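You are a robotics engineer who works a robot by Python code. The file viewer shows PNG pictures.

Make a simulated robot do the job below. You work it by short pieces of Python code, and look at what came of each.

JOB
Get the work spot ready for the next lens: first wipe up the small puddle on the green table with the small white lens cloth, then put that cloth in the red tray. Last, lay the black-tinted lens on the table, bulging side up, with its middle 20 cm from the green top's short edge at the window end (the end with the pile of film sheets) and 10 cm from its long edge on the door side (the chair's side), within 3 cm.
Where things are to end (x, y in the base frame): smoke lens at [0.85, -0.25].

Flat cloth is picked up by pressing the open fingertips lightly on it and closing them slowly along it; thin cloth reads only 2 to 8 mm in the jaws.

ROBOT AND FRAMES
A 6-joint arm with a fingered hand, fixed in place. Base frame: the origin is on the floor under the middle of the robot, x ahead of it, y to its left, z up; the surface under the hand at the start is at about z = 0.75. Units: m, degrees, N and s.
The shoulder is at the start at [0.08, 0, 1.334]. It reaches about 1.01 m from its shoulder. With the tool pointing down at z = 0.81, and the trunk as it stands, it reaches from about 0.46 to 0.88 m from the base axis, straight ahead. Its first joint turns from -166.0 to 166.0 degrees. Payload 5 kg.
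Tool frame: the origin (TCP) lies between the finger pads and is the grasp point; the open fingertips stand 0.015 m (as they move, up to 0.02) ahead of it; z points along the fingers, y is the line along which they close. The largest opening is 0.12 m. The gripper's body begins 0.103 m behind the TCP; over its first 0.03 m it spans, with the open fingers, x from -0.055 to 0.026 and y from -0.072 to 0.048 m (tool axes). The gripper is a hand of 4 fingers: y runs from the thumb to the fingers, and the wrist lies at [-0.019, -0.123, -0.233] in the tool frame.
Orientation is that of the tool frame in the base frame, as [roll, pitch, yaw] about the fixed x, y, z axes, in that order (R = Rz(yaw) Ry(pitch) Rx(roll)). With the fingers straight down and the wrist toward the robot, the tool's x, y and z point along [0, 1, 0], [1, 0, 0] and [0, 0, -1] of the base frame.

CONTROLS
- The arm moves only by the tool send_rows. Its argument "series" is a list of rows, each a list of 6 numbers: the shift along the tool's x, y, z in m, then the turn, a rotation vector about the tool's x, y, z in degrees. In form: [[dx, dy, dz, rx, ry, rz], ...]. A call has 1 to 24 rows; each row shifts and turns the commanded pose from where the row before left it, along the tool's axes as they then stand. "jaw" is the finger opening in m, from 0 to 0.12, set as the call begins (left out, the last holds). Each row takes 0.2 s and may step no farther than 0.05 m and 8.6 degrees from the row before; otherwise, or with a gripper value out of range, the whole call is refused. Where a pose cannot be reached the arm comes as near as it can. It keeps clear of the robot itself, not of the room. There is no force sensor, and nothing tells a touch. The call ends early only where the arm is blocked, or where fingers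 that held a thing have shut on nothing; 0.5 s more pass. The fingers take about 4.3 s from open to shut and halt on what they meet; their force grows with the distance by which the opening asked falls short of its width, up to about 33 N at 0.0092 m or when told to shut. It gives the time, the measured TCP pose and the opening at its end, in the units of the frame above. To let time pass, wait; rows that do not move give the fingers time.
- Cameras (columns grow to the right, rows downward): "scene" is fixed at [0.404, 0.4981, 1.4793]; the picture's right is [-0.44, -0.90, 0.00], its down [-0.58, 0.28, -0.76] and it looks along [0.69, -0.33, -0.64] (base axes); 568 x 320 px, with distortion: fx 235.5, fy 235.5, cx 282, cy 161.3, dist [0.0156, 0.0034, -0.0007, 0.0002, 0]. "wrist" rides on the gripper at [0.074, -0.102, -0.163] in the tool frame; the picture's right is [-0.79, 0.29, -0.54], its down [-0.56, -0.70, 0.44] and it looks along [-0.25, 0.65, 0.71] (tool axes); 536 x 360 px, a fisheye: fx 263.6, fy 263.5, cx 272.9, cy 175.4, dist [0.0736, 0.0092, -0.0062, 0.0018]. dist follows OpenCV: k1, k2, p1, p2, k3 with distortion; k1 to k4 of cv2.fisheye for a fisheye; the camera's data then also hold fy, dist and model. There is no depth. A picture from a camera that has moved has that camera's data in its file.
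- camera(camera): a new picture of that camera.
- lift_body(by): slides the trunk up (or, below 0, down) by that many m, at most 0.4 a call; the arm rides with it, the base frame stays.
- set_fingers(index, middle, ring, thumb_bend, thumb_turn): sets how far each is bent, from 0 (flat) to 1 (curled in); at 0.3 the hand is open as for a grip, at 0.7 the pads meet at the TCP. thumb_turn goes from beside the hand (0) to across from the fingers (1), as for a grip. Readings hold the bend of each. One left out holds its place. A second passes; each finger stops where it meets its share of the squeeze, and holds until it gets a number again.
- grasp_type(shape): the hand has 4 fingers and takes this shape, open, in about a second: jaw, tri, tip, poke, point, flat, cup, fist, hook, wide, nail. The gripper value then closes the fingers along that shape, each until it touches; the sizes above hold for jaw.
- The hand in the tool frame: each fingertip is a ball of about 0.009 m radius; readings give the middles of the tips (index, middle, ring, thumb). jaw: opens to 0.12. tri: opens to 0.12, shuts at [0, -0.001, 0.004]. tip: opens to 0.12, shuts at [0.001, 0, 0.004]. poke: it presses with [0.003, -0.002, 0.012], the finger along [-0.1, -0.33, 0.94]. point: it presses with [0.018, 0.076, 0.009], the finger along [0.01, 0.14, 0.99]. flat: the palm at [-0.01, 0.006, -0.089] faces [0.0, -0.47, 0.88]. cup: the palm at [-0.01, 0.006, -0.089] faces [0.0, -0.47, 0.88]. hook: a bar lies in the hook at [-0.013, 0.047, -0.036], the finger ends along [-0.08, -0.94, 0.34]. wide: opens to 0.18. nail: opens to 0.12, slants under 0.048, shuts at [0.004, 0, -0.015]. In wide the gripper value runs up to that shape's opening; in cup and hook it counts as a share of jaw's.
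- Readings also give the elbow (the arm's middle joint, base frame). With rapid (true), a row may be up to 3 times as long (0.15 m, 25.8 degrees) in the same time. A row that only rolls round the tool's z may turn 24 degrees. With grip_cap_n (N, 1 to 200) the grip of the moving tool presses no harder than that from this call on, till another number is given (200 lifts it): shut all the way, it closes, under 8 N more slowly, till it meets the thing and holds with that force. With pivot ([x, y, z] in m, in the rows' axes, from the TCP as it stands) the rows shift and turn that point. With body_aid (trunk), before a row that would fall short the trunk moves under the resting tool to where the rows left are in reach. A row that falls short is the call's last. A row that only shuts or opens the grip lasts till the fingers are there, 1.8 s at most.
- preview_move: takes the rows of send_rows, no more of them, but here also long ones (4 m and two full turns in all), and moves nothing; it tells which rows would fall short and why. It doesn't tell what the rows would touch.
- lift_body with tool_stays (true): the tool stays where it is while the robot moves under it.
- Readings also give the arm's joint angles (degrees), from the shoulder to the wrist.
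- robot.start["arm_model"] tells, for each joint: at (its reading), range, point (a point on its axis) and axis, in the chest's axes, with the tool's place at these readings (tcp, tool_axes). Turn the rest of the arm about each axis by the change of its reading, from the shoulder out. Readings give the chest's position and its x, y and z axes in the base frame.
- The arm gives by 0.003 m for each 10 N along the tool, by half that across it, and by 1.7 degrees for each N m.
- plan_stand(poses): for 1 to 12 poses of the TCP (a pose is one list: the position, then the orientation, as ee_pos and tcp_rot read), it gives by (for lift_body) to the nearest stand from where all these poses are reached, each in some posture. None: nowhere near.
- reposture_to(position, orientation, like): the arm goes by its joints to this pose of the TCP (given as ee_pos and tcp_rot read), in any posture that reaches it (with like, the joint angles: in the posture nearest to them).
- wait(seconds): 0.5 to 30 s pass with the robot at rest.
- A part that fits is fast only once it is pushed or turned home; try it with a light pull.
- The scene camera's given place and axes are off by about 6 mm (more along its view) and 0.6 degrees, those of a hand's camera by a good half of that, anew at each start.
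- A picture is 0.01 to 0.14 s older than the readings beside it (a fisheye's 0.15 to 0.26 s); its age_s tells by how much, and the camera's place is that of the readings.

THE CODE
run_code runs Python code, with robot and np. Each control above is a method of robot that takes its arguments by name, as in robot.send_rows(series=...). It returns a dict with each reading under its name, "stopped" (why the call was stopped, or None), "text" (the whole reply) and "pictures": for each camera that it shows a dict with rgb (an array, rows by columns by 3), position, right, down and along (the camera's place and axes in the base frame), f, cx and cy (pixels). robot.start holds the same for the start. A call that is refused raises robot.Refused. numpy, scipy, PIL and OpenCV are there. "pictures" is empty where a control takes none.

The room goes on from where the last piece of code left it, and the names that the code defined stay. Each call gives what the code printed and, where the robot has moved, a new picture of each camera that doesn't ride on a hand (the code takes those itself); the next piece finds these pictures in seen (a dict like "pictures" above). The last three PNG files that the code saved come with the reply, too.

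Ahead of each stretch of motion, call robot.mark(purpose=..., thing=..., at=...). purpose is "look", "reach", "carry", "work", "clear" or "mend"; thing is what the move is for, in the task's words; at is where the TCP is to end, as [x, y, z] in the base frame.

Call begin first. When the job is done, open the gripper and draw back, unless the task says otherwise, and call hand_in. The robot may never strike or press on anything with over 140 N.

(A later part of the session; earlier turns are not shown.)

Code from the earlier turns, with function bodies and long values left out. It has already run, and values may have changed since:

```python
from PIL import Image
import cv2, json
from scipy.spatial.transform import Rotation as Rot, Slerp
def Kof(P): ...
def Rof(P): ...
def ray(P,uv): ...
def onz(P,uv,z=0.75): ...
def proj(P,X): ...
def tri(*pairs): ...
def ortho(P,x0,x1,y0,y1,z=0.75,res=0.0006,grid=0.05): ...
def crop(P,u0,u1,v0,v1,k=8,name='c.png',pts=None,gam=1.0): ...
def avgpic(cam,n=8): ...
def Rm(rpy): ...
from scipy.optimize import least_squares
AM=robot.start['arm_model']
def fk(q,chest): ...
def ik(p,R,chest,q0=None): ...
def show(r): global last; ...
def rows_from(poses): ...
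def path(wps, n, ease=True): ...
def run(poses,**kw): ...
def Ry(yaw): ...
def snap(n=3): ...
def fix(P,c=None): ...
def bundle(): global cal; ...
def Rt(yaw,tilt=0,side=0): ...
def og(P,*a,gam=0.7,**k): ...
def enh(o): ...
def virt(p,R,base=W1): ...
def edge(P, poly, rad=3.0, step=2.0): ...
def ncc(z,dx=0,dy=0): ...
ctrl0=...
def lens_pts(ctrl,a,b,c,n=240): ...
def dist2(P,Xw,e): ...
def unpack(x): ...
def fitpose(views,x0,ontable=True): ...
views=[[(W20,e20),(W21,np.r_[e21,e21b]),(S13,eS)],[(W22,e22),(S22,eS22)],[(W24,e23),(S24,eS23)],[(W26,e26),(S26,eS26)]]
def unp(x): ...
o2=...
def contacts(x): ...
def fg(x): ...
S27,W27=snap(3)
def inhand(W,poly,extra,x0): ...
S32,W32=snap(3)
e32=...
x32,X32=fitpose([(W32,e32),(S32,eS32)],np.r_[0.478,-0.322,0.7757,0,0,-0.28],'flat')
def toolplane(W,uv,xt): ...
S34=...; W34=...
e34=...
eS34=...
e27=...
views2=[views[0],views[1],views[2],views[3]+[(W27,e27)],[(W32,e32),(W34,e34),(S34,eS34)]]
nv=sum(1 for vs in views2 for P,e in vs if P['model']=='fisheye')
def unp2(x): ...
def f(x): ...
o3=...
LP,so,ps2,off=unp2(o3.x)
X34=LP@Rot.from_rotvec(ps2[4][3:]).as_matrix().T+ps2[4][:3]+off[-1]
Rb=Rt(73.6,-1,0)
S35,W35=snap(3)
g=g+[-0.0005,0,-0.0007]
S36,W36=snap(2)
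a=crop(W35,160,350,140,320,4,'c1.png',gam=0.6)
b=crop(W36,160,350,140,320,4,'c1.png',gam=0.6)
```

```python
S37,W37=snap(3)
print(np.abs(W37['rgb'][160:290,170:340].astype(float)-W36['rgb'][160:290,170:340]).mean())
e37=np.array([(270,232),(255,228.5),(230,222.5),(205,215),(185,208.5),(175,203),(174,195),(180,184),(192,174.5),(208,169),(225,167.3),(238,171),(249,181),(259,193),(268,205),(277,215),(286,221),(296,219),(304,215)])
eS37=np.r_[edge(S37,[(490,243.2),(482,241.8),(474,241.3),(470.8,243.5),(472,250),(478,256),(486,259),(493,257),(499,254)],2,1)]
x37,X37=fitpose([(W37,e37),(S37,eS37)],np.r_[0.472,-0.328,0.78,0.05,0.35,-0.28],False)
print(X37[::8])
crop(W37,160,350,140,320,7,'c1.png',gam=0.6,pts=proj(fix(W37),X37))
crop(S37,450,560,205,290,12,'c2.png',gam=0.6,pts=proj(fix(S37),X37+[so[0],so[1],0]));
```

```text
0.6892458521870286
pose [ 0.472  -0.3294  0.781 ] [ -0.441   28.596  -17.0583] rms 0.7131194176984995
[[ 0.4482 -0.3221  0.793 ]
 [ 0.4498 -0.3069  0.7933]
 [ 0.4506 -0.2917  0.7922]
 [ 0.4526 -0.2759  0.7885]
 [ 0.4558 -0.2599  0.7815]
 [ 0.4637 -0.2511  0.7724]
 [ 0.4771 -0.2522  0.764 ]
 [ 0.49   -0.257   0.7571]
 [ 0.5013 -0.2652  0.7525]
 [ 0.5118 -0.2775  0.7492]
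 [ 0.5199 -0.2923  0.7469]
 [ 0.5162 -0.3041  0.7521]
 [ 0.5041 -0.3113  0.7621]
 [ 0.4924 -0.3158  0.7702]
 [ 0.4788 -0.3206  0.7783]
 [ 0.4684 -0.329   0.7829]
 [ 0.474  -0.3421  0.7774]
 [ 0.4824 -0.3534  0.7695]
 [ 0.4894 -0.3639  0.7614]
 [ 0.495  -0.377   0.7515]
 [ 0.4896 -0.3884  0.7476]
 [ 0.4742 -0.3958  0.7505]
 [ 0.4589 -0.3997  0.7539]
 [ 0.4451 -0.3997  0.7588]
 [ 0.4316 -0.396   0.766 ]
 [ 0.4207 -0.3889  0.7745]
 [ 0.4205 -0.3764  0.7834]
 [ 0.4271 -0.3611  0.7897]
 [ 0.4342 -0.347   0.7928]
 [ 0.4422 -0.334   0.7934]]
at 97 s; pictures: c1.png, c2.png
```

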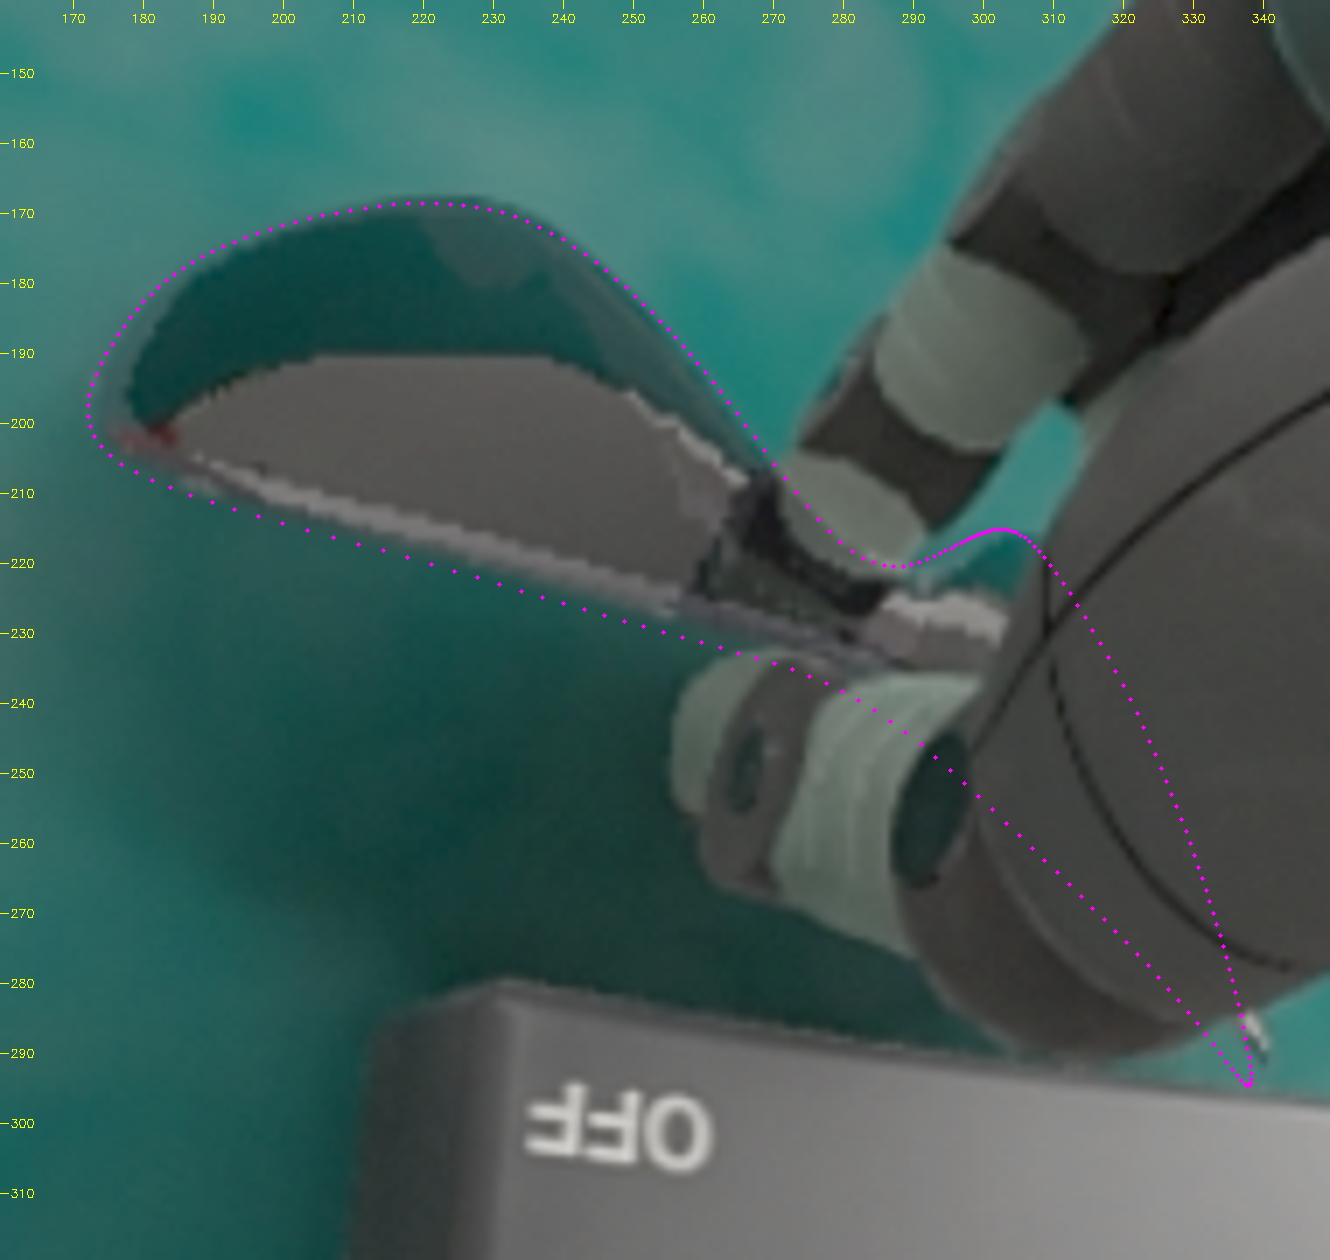

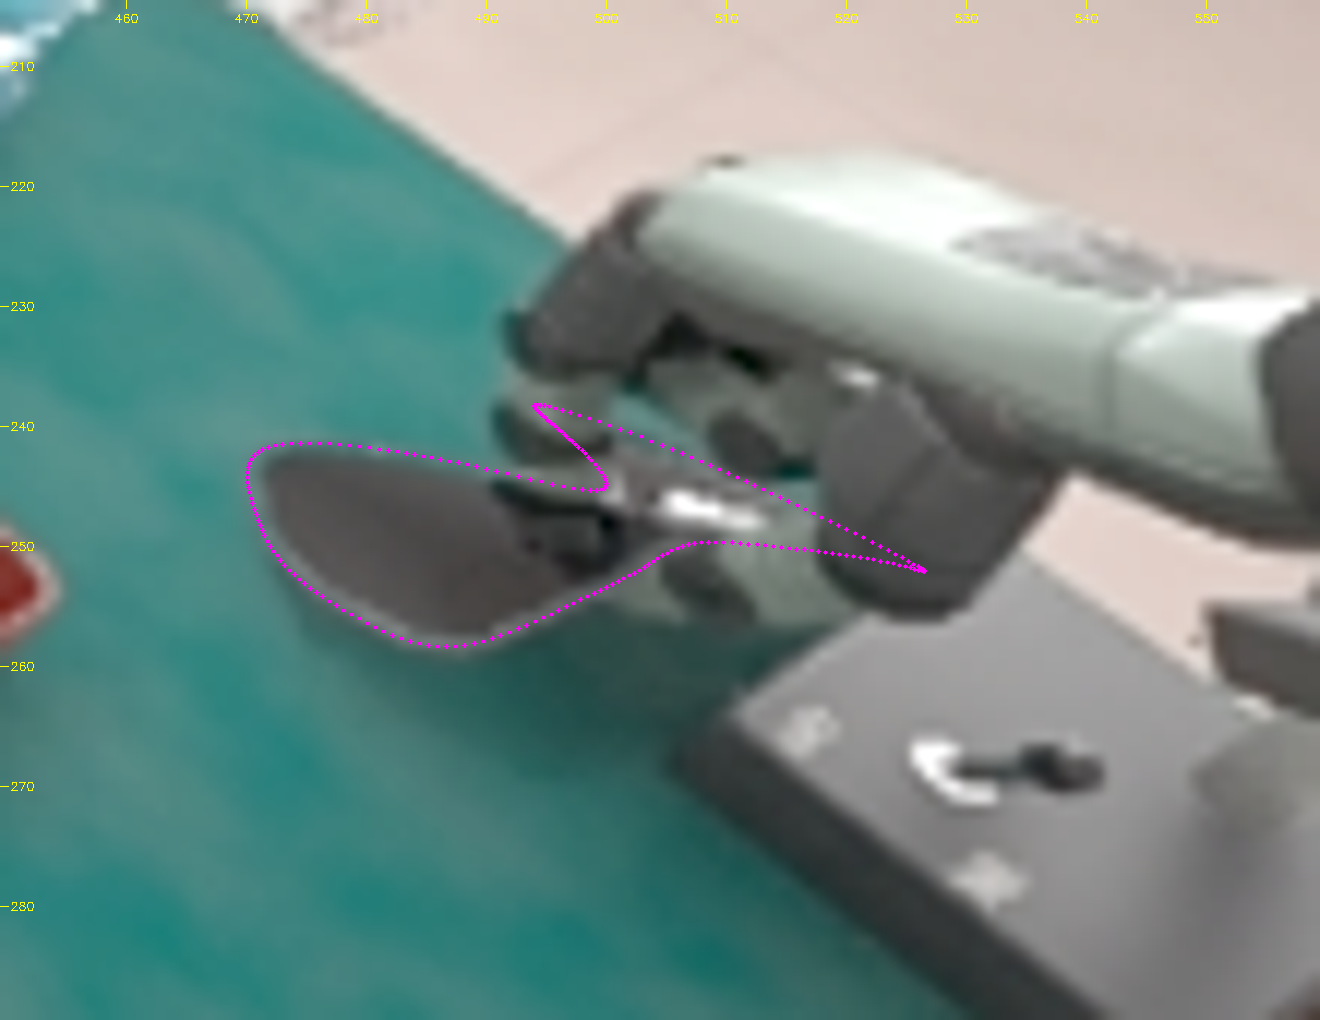

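```python
robot.mark(purpose="carry",thing="black-tinted lens",at=list(map(float,g+[0.002,0,0.007])))
run(path([(g+[0.002,0,0.007],Rb)],4))
S38,W38=snap(2); print(W38['tips'])
a=crop(W37,160,350,140,320,4,'c1.png',gam=0.6);b=crop(W38,160,350,140,320,4,'c1.png',gam=0.6)
Image.fromarray(np.hstack([a,b])).save('c1.png')
crop(S38,450,560,205,290,12,'c2.png',gam=0.6);
```

```text
{'stopped': None, 'time_s': 98.3, 'ee_pos': [0.4608, -0.3262, 0.782], 'tcp_rot': [179.0, 0.0, 73.7], 'gripper_width': 0.0111, 'bend': [0.71, 1.0, 1.0, 0.67, 1.0], 'joint angles': [50.5, 11.9, 0.0, 120.2, 20.5, -98.7, -24.9], 'elbow': [0.1572, -0.0933, 0.8138], 'chest position': [-0.0002, -0.0006, 1.2029]}
tips [[0.0028, 0.0089, 0.0029], [-0.0106, -0.0015, -0.0692], [-0.0323, -0.0052, -0.0768], [0.0012, -0.0089, 0.0013]]
cmd [ 0.4618 -0.3255  0.7818] [179.    0.   73.6]
[[ 0.4702 -0.326   0.7793]
 [ 0.4552 -0.3356  0.8512]
 [ 0.4455 -0.3554  0.8587]
 [ 0.4526 -0.3226  0.7805]]
at 98 s; pictures: scene, c1.png, c2.png
```

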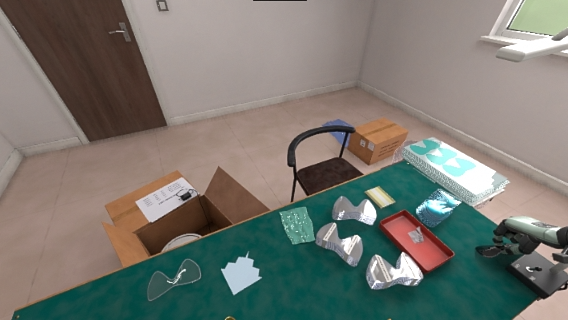

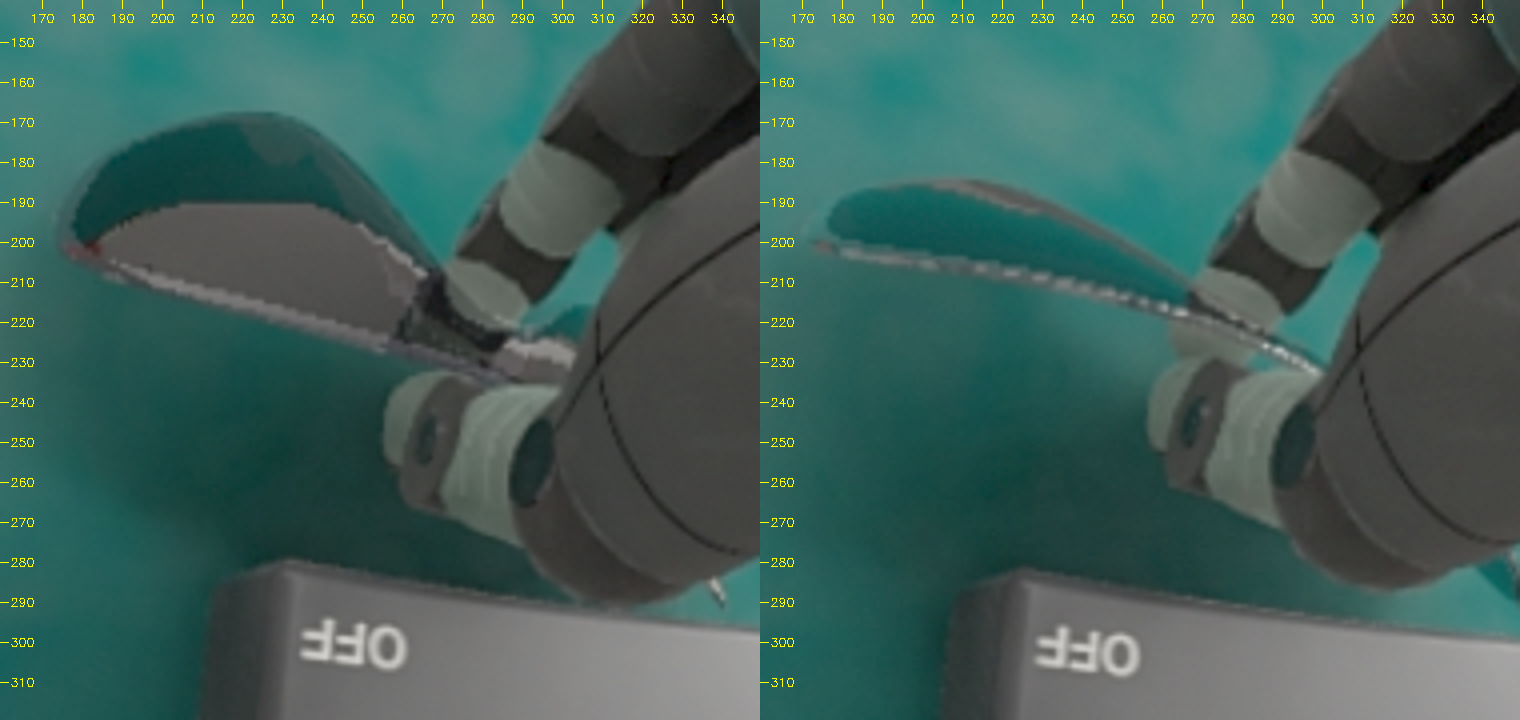

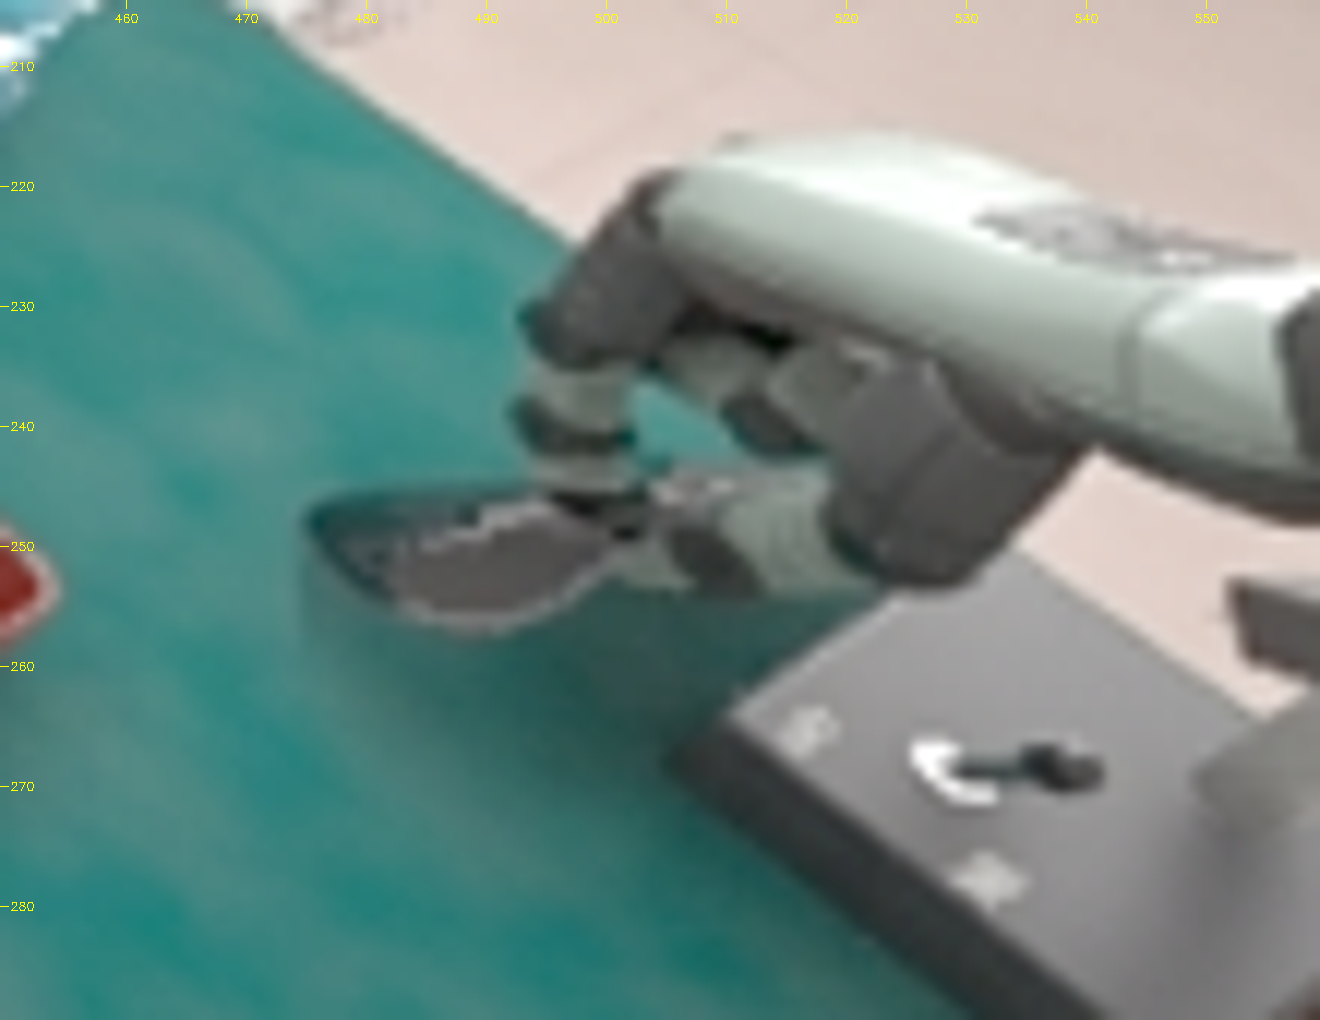

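```python
from matplotlib.path import Path as MP
```

```text
Traceback (most recent call last):
  File "code52", line 2, in <module>
    from matplotlib.path import Path as MP
ModuleNotFoundError: No module named 'matplotlib'
at 98 s; pictures: none, as the robot has not moved
```

```python
m=np.zeros((400,400),np.uint8); cv2.fillPoly(m,[np.round(LP[:,:2]/0.0005+200).astype(np.int32)],1); vv,uu=np.nonzero(m); wq=(uu-200)*0.0005; uq=(vv-200)*0.0005
zq=-o3.x[0]*uq**2-o3.x[1]*wq**2-o3.x[56]*100*uq**4
COM=np.array([wq.mean(),uq.mean(),zq.mean()]); print('com',COM,'notch',LP[120],'hang pitch',np.degrees(np.arctan2(COM[0]-LP[120,0],-COM[2])))
robot.mark(purpose="carry",thing="black-tinted lens",at=list(map(float,g+[0.008,0,0.020])))
run(path([(g+[0.008,0,0.020],Rb)],6))
S39,W39=snap(1); print(W39['tips'])
a=crop(W38,160,350,140,320,4,'c1.png',gam=0.6);b=crop(W39,160,350,140,320,4,'c1.png',gam=0.6)
Image.fromarray(np.hstack([a,b])).save('c1.png')
crop(S39,450,560,205,290,12,'c2.png',gam=0.6);
```

```text
com [ 0.0007  0.     -0.0082] notch [-0.0041 -0.0007 -0.    ] hang pitch 29.946109753996165
STOPPED time_s: 98.9
ee_pos: [0.4635, -0.3252, 0.7839]
tcp_rot: [179.0, 0.0, 73.7]
gripper_width: 0.0
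shape: tip
bend: [0.67, 0.93, 0.95, 0.7, 1.0]
fingertips: [[0.0023, 0.0078, 0.0067], [-0.0125, -0.0038, -0.0543], [-0.0334, -0.0094, -0.0654], [0.0001, -0.009, 0.0041]]
joint angles: [50.3, 12.2, 0.0, 120.3, 20.4, -99.0, -24.7]
elbow: [0.159, -0.0951, 0.8138]
joints allow a turn about the tool's z of: [90.0, -40.0]
trunk travel left (down, up): [-0.483, 0.357]
chest position: [-0.0002, -0.0005, 1.2029]
chest axes: [[1.0, 0.0, -0.0001], [0.0, 1.0, 0.0001], [0.0001, -0.0001, 1.0]]
stopped in row 2: the held thing left the tool; the commanded pose is now the measured one
{'stopped': 'stopped in row 2: the held thing left the tool; the commanded pose is now the measured one', 'time_s': 98.9, 'ee_pos': [0.4635, -0.3252, 0.7839], 'tcp_rot': [179.0, 0.0, 73.7], 'gripper_width': 0.0, 'bend': [0.67, 0.93, 0.95, 0.7, 1.0], 'joint angles': [50.3, 12.2, 0.0, 120.3, 20.4, -99.0, -24.7], 'elbow': [0.159, -0.0951, 0.8138], 'chest position': [-0.0002, -0.0005, 1.2029]}
tips [[0.0023, 0.0078, 0.0067], [-0.0125, -0.0038, -0.0543], [-0.0334, -0.0094, -0.0654], [0.0001, -0.009, 0.0041]]
cmd [ 0.4635 -0.3252  0.7839] [179.    0.   73.7]
[[ 0.4717 -0.3252  0.7773]
 [ 0.4554 -0.3359  0.8381]
 [ 0.444  -0.3543  0.8491]
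 [ 0.455  -0.3226  0.7796]]
at 99 s; pictures: scene, c1.png, c2.png
```

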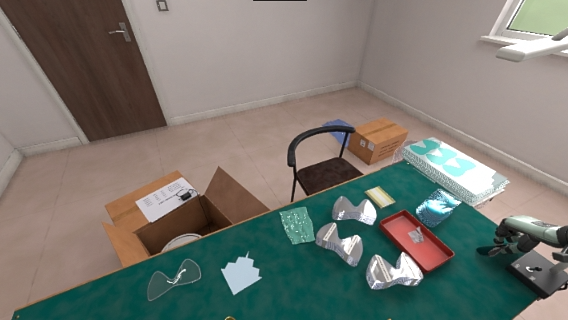

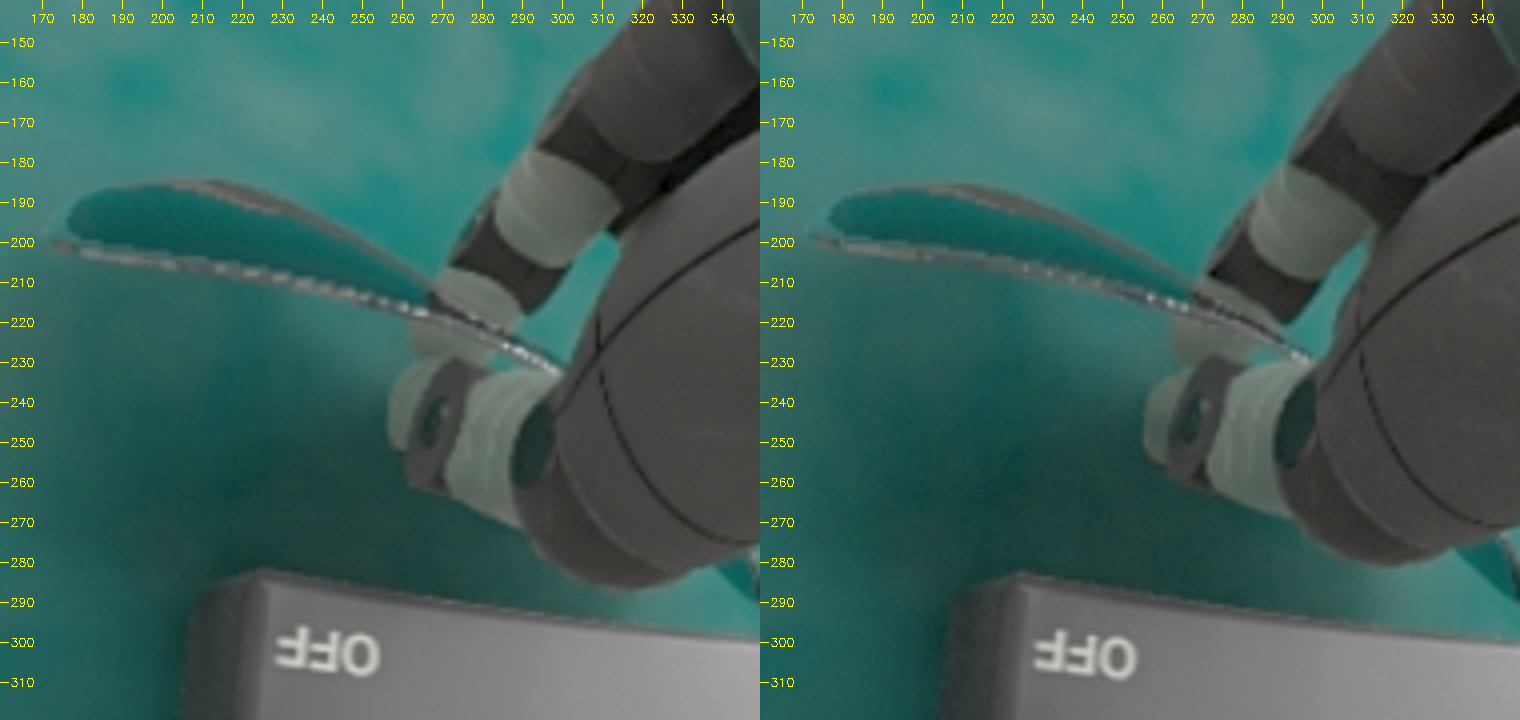

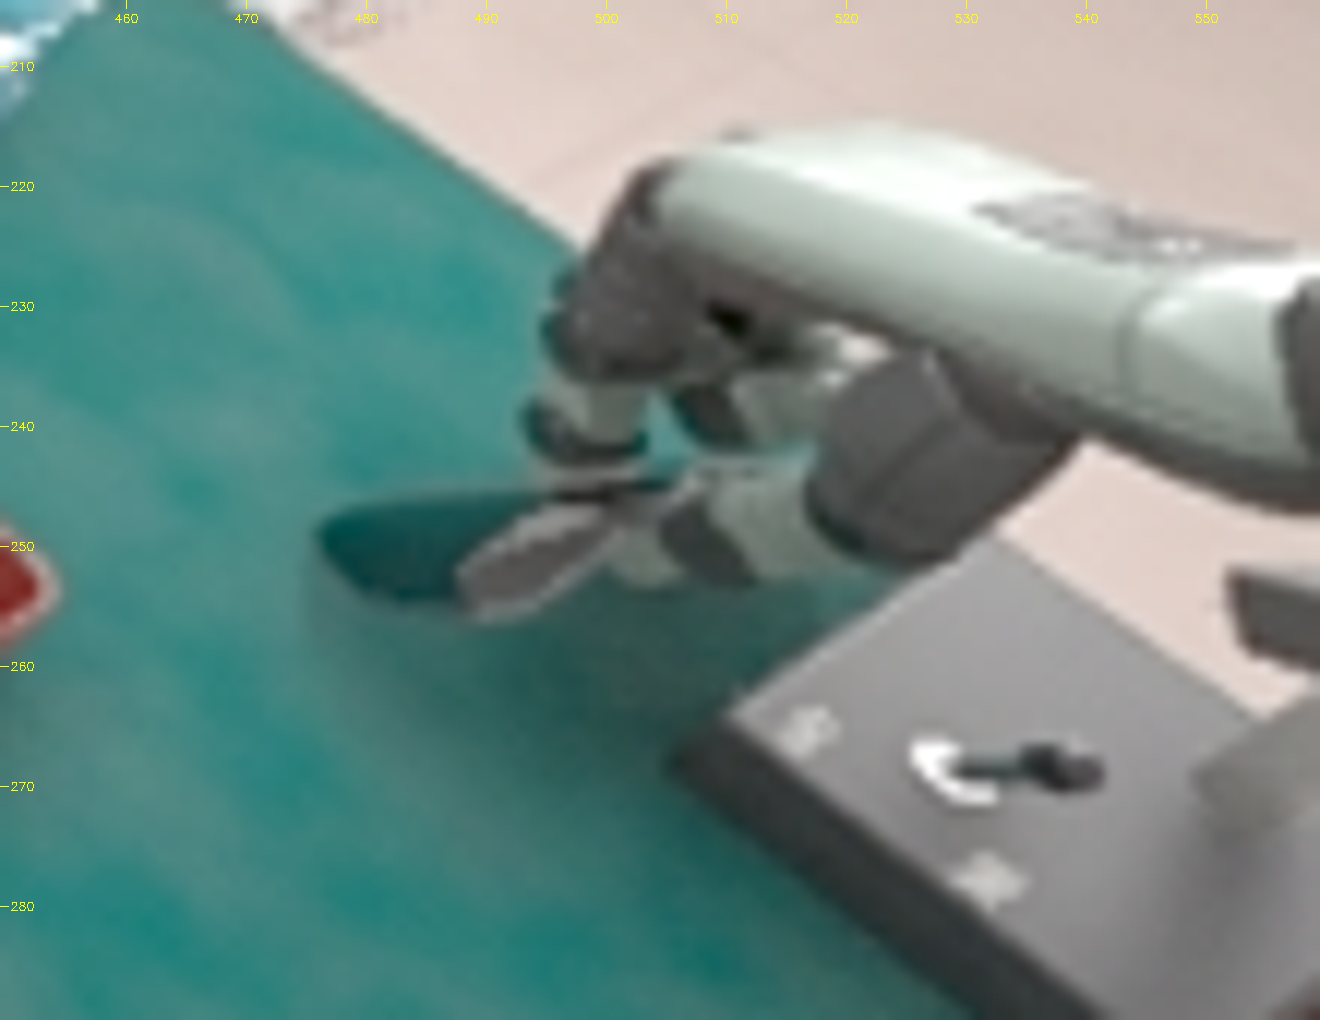

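```python
robot.mark(purpose="carry",thing="black-tinted lens",at=[0.470,-0.325,0.800])
run(path([([0.470,-0.325,0.800],Rb)],6))
S40,W40=snap(2); print(W40['tips'])
a=crop(W39,160,370,140,320,4,'c1.png',gam=0.6);b=crop(W40,160,370,140,320,4,'c1.png',gam=0.6)
Image.fromarray(np.hstack([a,b])).save('c1.png')
crop(S40,450,560,205,290,12,'c2.png',gam=0.6);
```

```text
{'stopped': None, 'time_s': 100.4, 'ee_pos': [0.4697, -0.3259, 0.8002], 'tcp_rot': [179.0, 0.0, 73.7], 'gripper_width': 0.0, 'bend': [0.7, 1.0, 1.0, 0.71, 1.0], 'joint angles': [49.6, 14.1, 0.0, 120.9, 20.1, -101.1, -23.3], 'elbow': [0.1708, -0.1038, 0.8215], 'chest position': [-0.0002, -0.0006, 1.2029]}
tips [[0.0032, 0.0053, 0.004], [-0.0109, -0.0035, -0.0688], [-0.0325, -0.0054, -0.0782], [0.0, -0.0048, 0.0013]]
cmd [ 0.47  -0.325  0.8  ] [179.    0.   73.6]
[[ 0.4758 -0.3243  0.7963]
 [ 0.4621 -0.335   0.8689]
 [ 0.4541 -0.3552  0.8783]
 [ 0.4651 -0.3246  0.7988]]
at 100 s; pictures: scene, c1.png, c2.png
```

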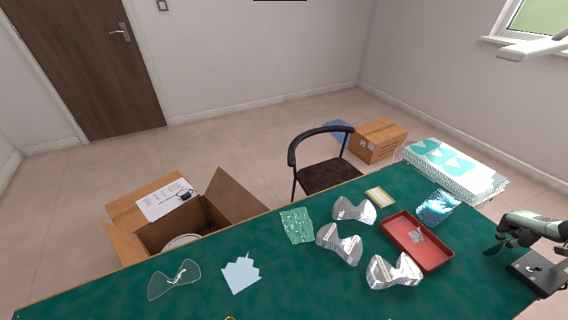

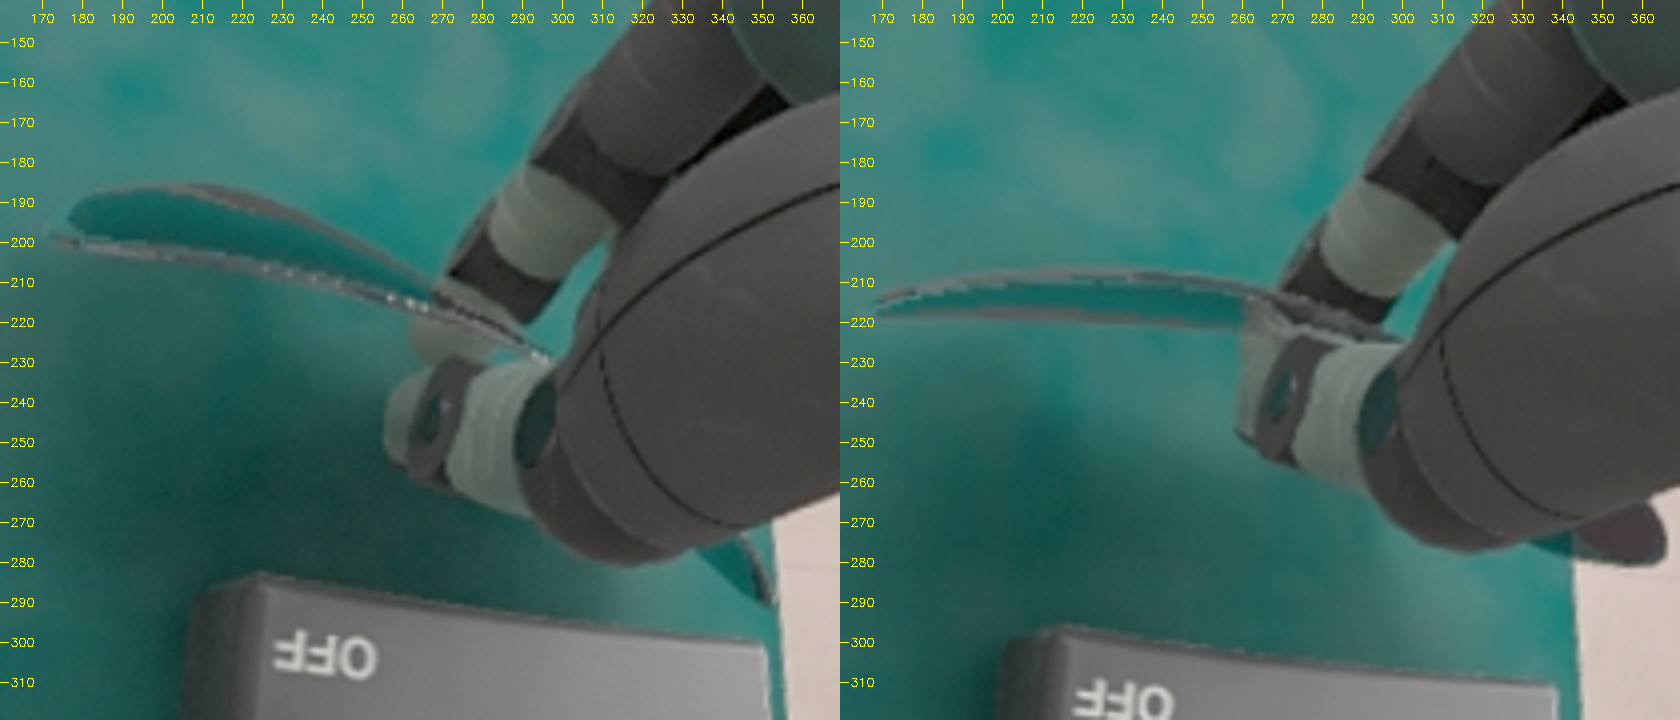

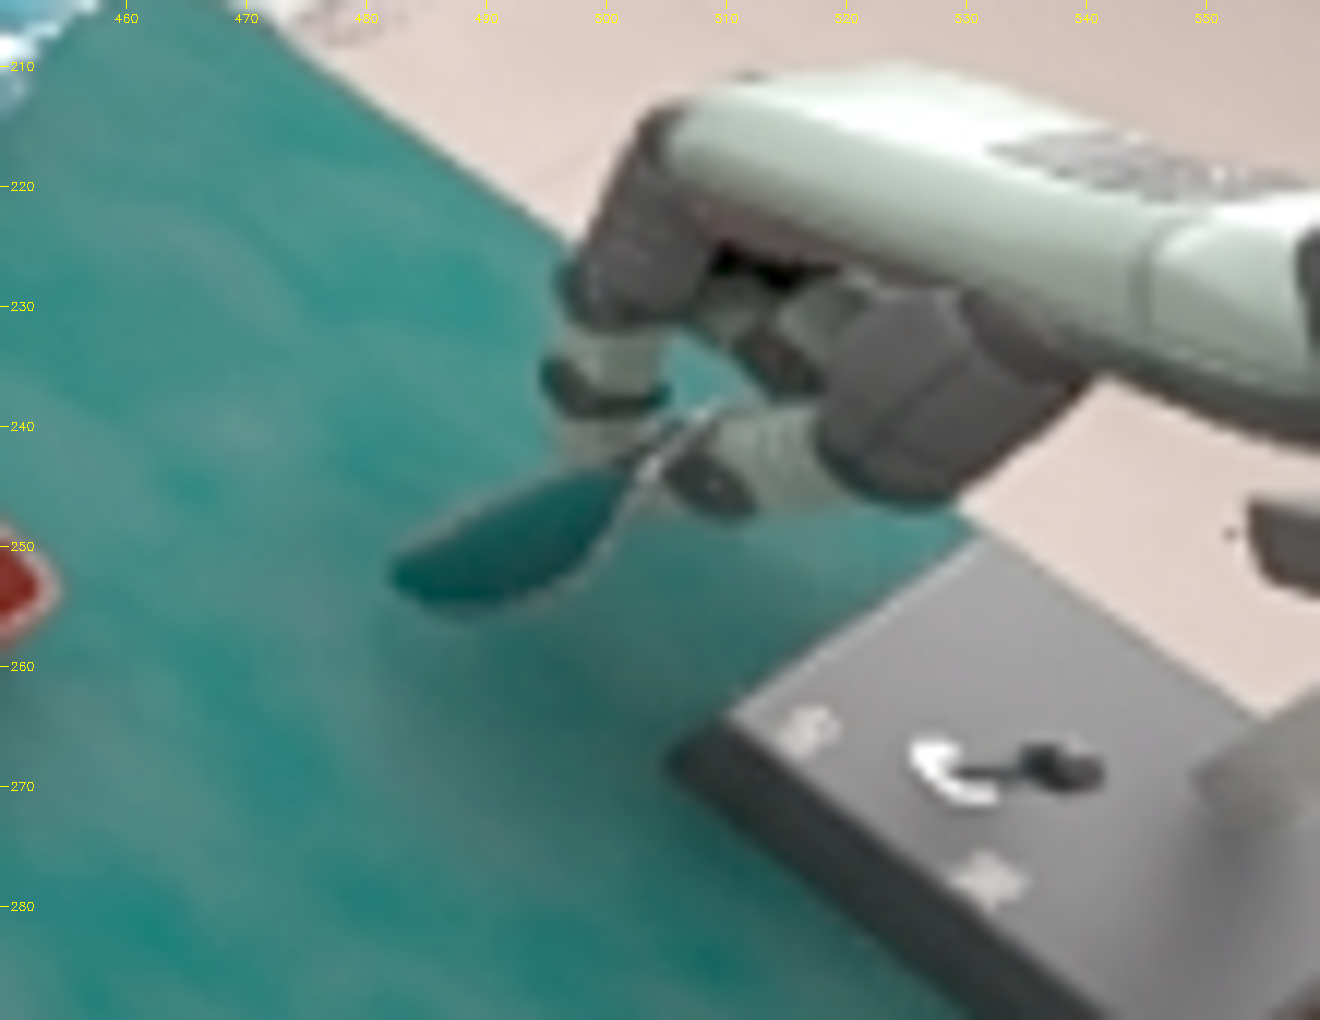

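```python
robot.mark(purpose="carry",thing="black-tinted lens",at=[0.482,-0.323,0.822])
run(path([([0.482,-0.323,0.822],Rb)],6))
S41,W41=snap(2); print(W41['tips'])
a=crop(W40,150,380,160,320,6,'c1.png',gam=0.6);b=crop(W41,150,380,160,320,6,'c1.png',gam=0.6)
Image.fromarray(np.vstack([a[150:800],b[150:800]])).save('c3.png')
crop(S41,450,560,200,285,12,'c2.png',gam=0.6);
```

```text
{'stopped': None, 'time_s': 101.9, 'ee_pos': [0.4812, -0.3248, 0.8214], 'tcp_rot': [179.0, 0.0, 73.7], 'gripper_width': 0.0, 'bend': [0.7, 1.0, 1.0, 0.71, 1.0], 'joint angles': [48.2, 16.9, 0.0, 121.3, 19.5, -103.8, -21.3], 'elbow': [0.1815, -0.1144, 0.8247], 'chest position': [-0.0003, -0.0006, 1.2029]}
tips [[0.0031, 0.0047, 0.0048], [-0.0109, -0.0035, -0.0688], [-0.0325, -0.0054, -0.0782], [0.0, -0.0048, 0.0013]]
cmd [ 0.482 -0.323  0.822] [179.    0.   73.6]
[[ 0.4867 -0.3232  0.8167]
 [ 0.4736 -0.3339  0.8901]
 [ 0.4656 -0.3541  0.8995]
 [ 0.4766 -0.3235  0.82  ]]
at 102 s; pictures: scene, c1.png, c3.png, c2.png
```

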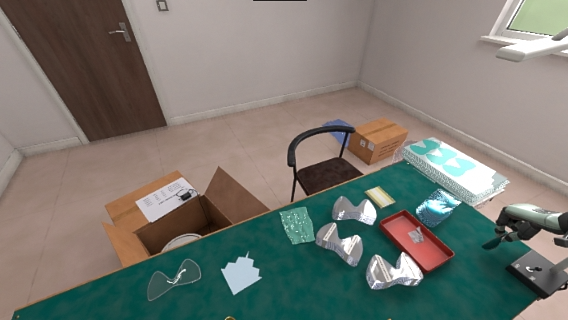

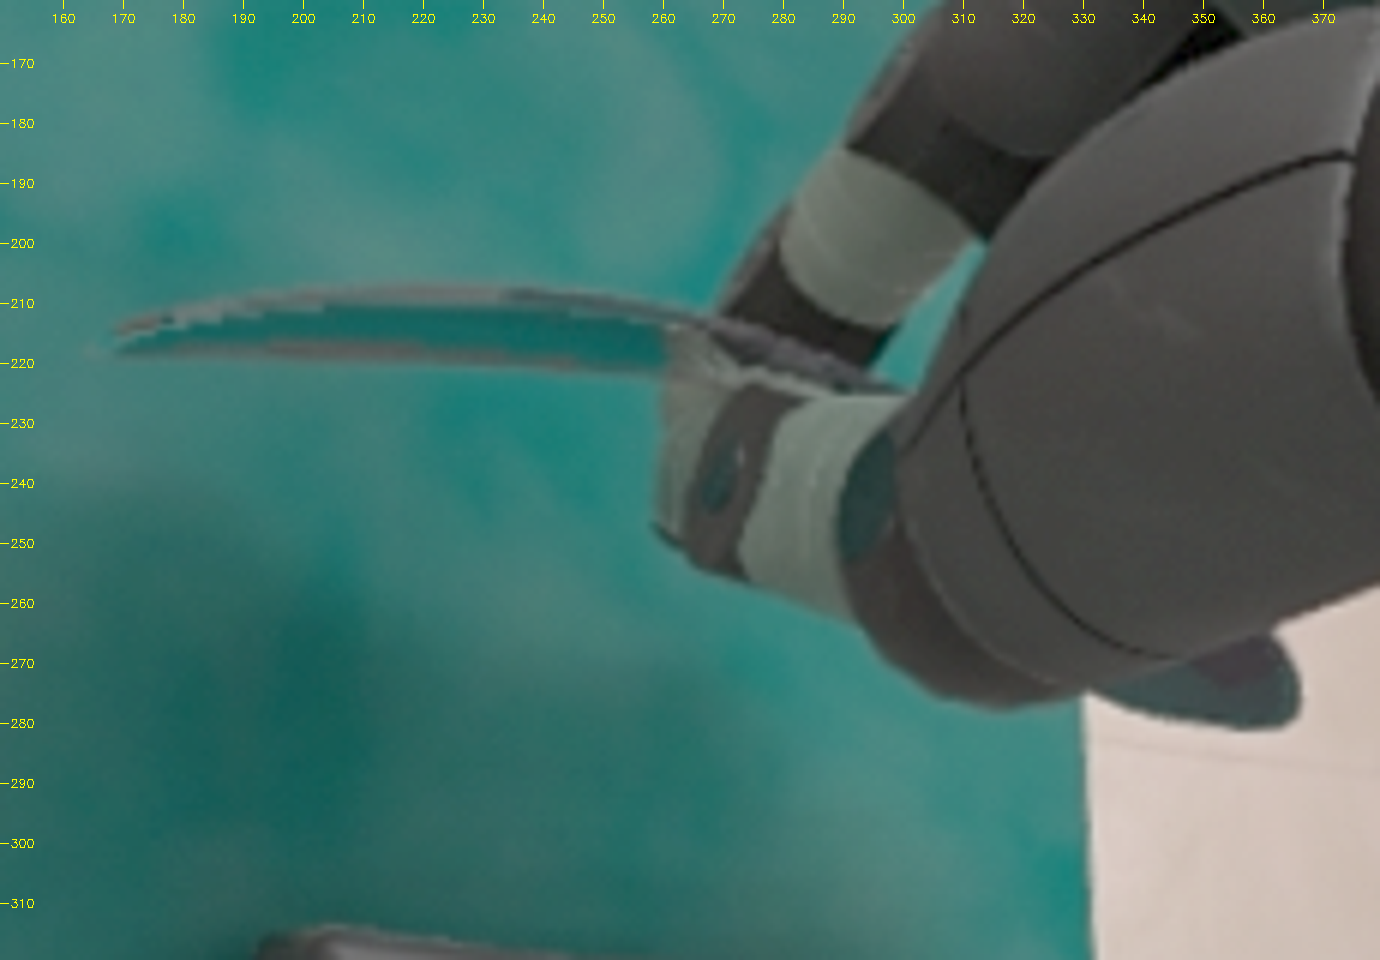

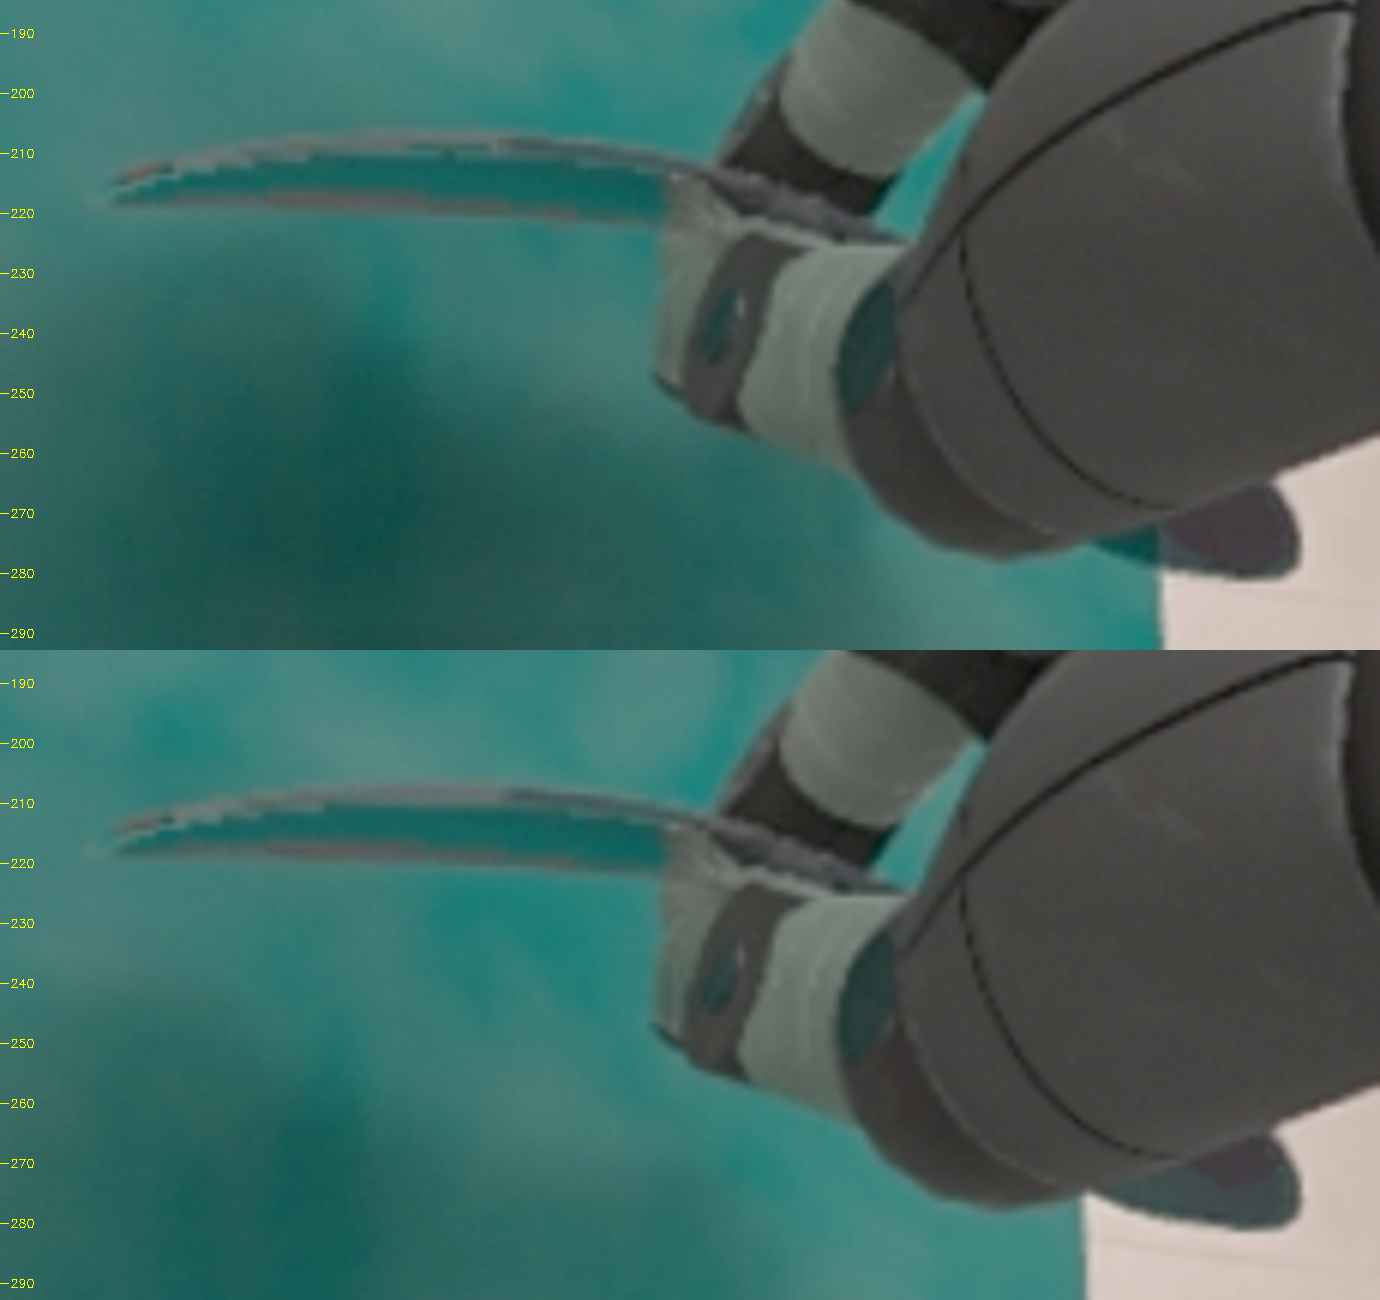

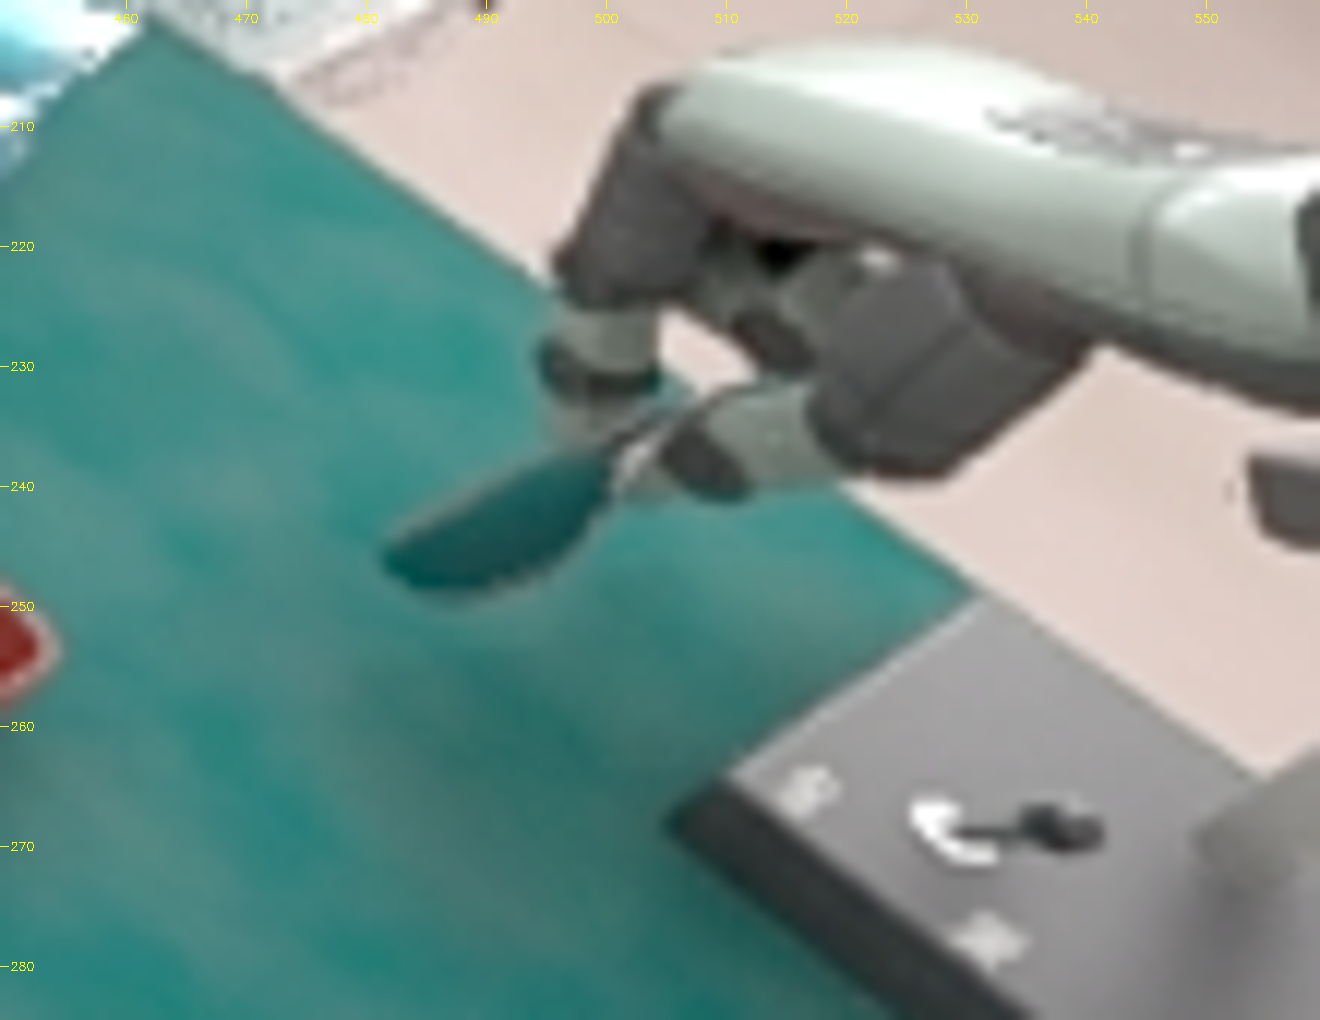

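```python
e41=np.array([(167,216.5),(180,212),(200,209),(225,208),(250,210),(270,213.5),(290,221),(185,218),(210,218.5),(235,220),(255,221),(335,275.5),(347,279.5),(358,281),(365.5,278),(365.5,271),(361,265)])
eS41=np.array([(481.3,246),(484,248.3),(488,249),(494,247),(498.5,243.5),(485,242.5),(490,239.3),(495,237.5),(503,237)])
x41,X41=fitpose([(W41,e41),(S41,eS41)],np.r_[0.487,-0.325,0.828,Rot.from_euler('xyz',[0,58,-17],degrees=True).as_rotvec()],False)
RLh=W41['R'].T@Rot.from_rotvec(x41[3:]).as_matrix(); tLh=W41['R'].T@(x41[:3]-W41['tcp']); XLh=LP@RLh.T+tLh
print('in hand: brow',XLh[0],'notch',XLh[120],'tips',XLh[82],XLh[157])
crop(W41,150,380,160,320,6,'c1.png',gam=0.6,pts=proj(fix(W41),X41))
crop(S41,450,560,200,285,12,'c2.png',gam=0.6,pts=proj(fix(S41),X41+[so[0],so[1],0]))
def joints(q,chest):
    T=np.eye(4); out=[]
    for i in range(7):
        a=np.array(AM['axis'][i]); p=np.array(AM['point'][i]); out.append(T[:3,:3]@p+T[:3,3]+[0,0,chest])
        if np.linalg.norm(a)<.5: continue
        R=Rot.from_rotvec(a/np.linalg.norm(a)*np.radians(q[i]-AM['at'][i])).as_matrix(); M=np.eye(4); M[:3,:3]=R; M[:3,3]=p-R@p; T=T@M
    return np.array(out)
for yaw in (20,28,35):
    for tl in (-10,-20,-25):
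        q,e=ik(np.array([0.846,-0.24,0.77]),Rt(yaw,tl),1.203); J=joints(q,1.203); print(yaw,tl,q,e,J[3],J[5])
```

```text
pose [ 0.4799 -0.3165  0.8423] [23.7161 64.4833 19.3739] rms 1.9557724979976343
in hand: brow [ 0.0004 -0.0137 -0.0455] notch [ 0.0059 -0.0044 -0.0245] tips [ 0.0622 -0.0089  0.019 ] [-0.0266  0.013   0.0354]
20 -10 [  7.8  55.7   0.   36.2 -43.  -71.4  68.8] 0.0 [ 0.4348 -0.0485  1.0057] [ 0.7725 -0.0948  0.9783]
20 -20 [  5.3  51.7   0.   39.  -54.1 -69.4  74.9] 0.0 [ 0.422  -0.0316  0.9812] [ 0.7608 -0.0631  0.9467]
20 -25 [  4.2  50.5   0.   38.5 -60.1 -68.3  79. ] 0.0 [ 0.4178 -0.0247  0.974 ] [ 0.756  -0.0496  0.9294]
28 -10 [  9.   50.7   0.   46.4 -38.6 -69.3  57.9] 0.0 [ 0.4153 -0.053   0.9752] [ 0.7531 -0.1066  0.9789]
28 -20 [  6.7  46.    0.   50.3 -49.3 -65.5  63.9] 0.0 [ 0.3975 -0.0372  0.9481] [ 0.7372 -0.0771  0.947 ]
28 -25 [  5.6  44.2   0.   50.8 -55.2 -63.5  68. ] 0.0 [ 0.39   -0.0303  0.9382] [ 0.7303 -0.0637  0.9294]
35 -10 [ 10.3  47.6   0.   52.4 -34.  -66.9  48.9] 0.0 [ 0.4014 -0.0583  0.9572] [ 0.7373 -0.1194  0.9782]
35 -20 [  8.1  42.4   0.   57.2 -44.1 -61.6  54.8] 0.0 [ 0.38   -0.0426  0.9286] [ 0.7181 -0.0908  0.9472]
35 -25 [  7.2  40.3   0.   58.1 -49.9 -58.8  59. ] 0.0 [ 0.3705 -0.0366  0.9176] [ 0.7096 -0.0795  0.9291]
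at 102 s; pictures: c1.png, c2.png
```

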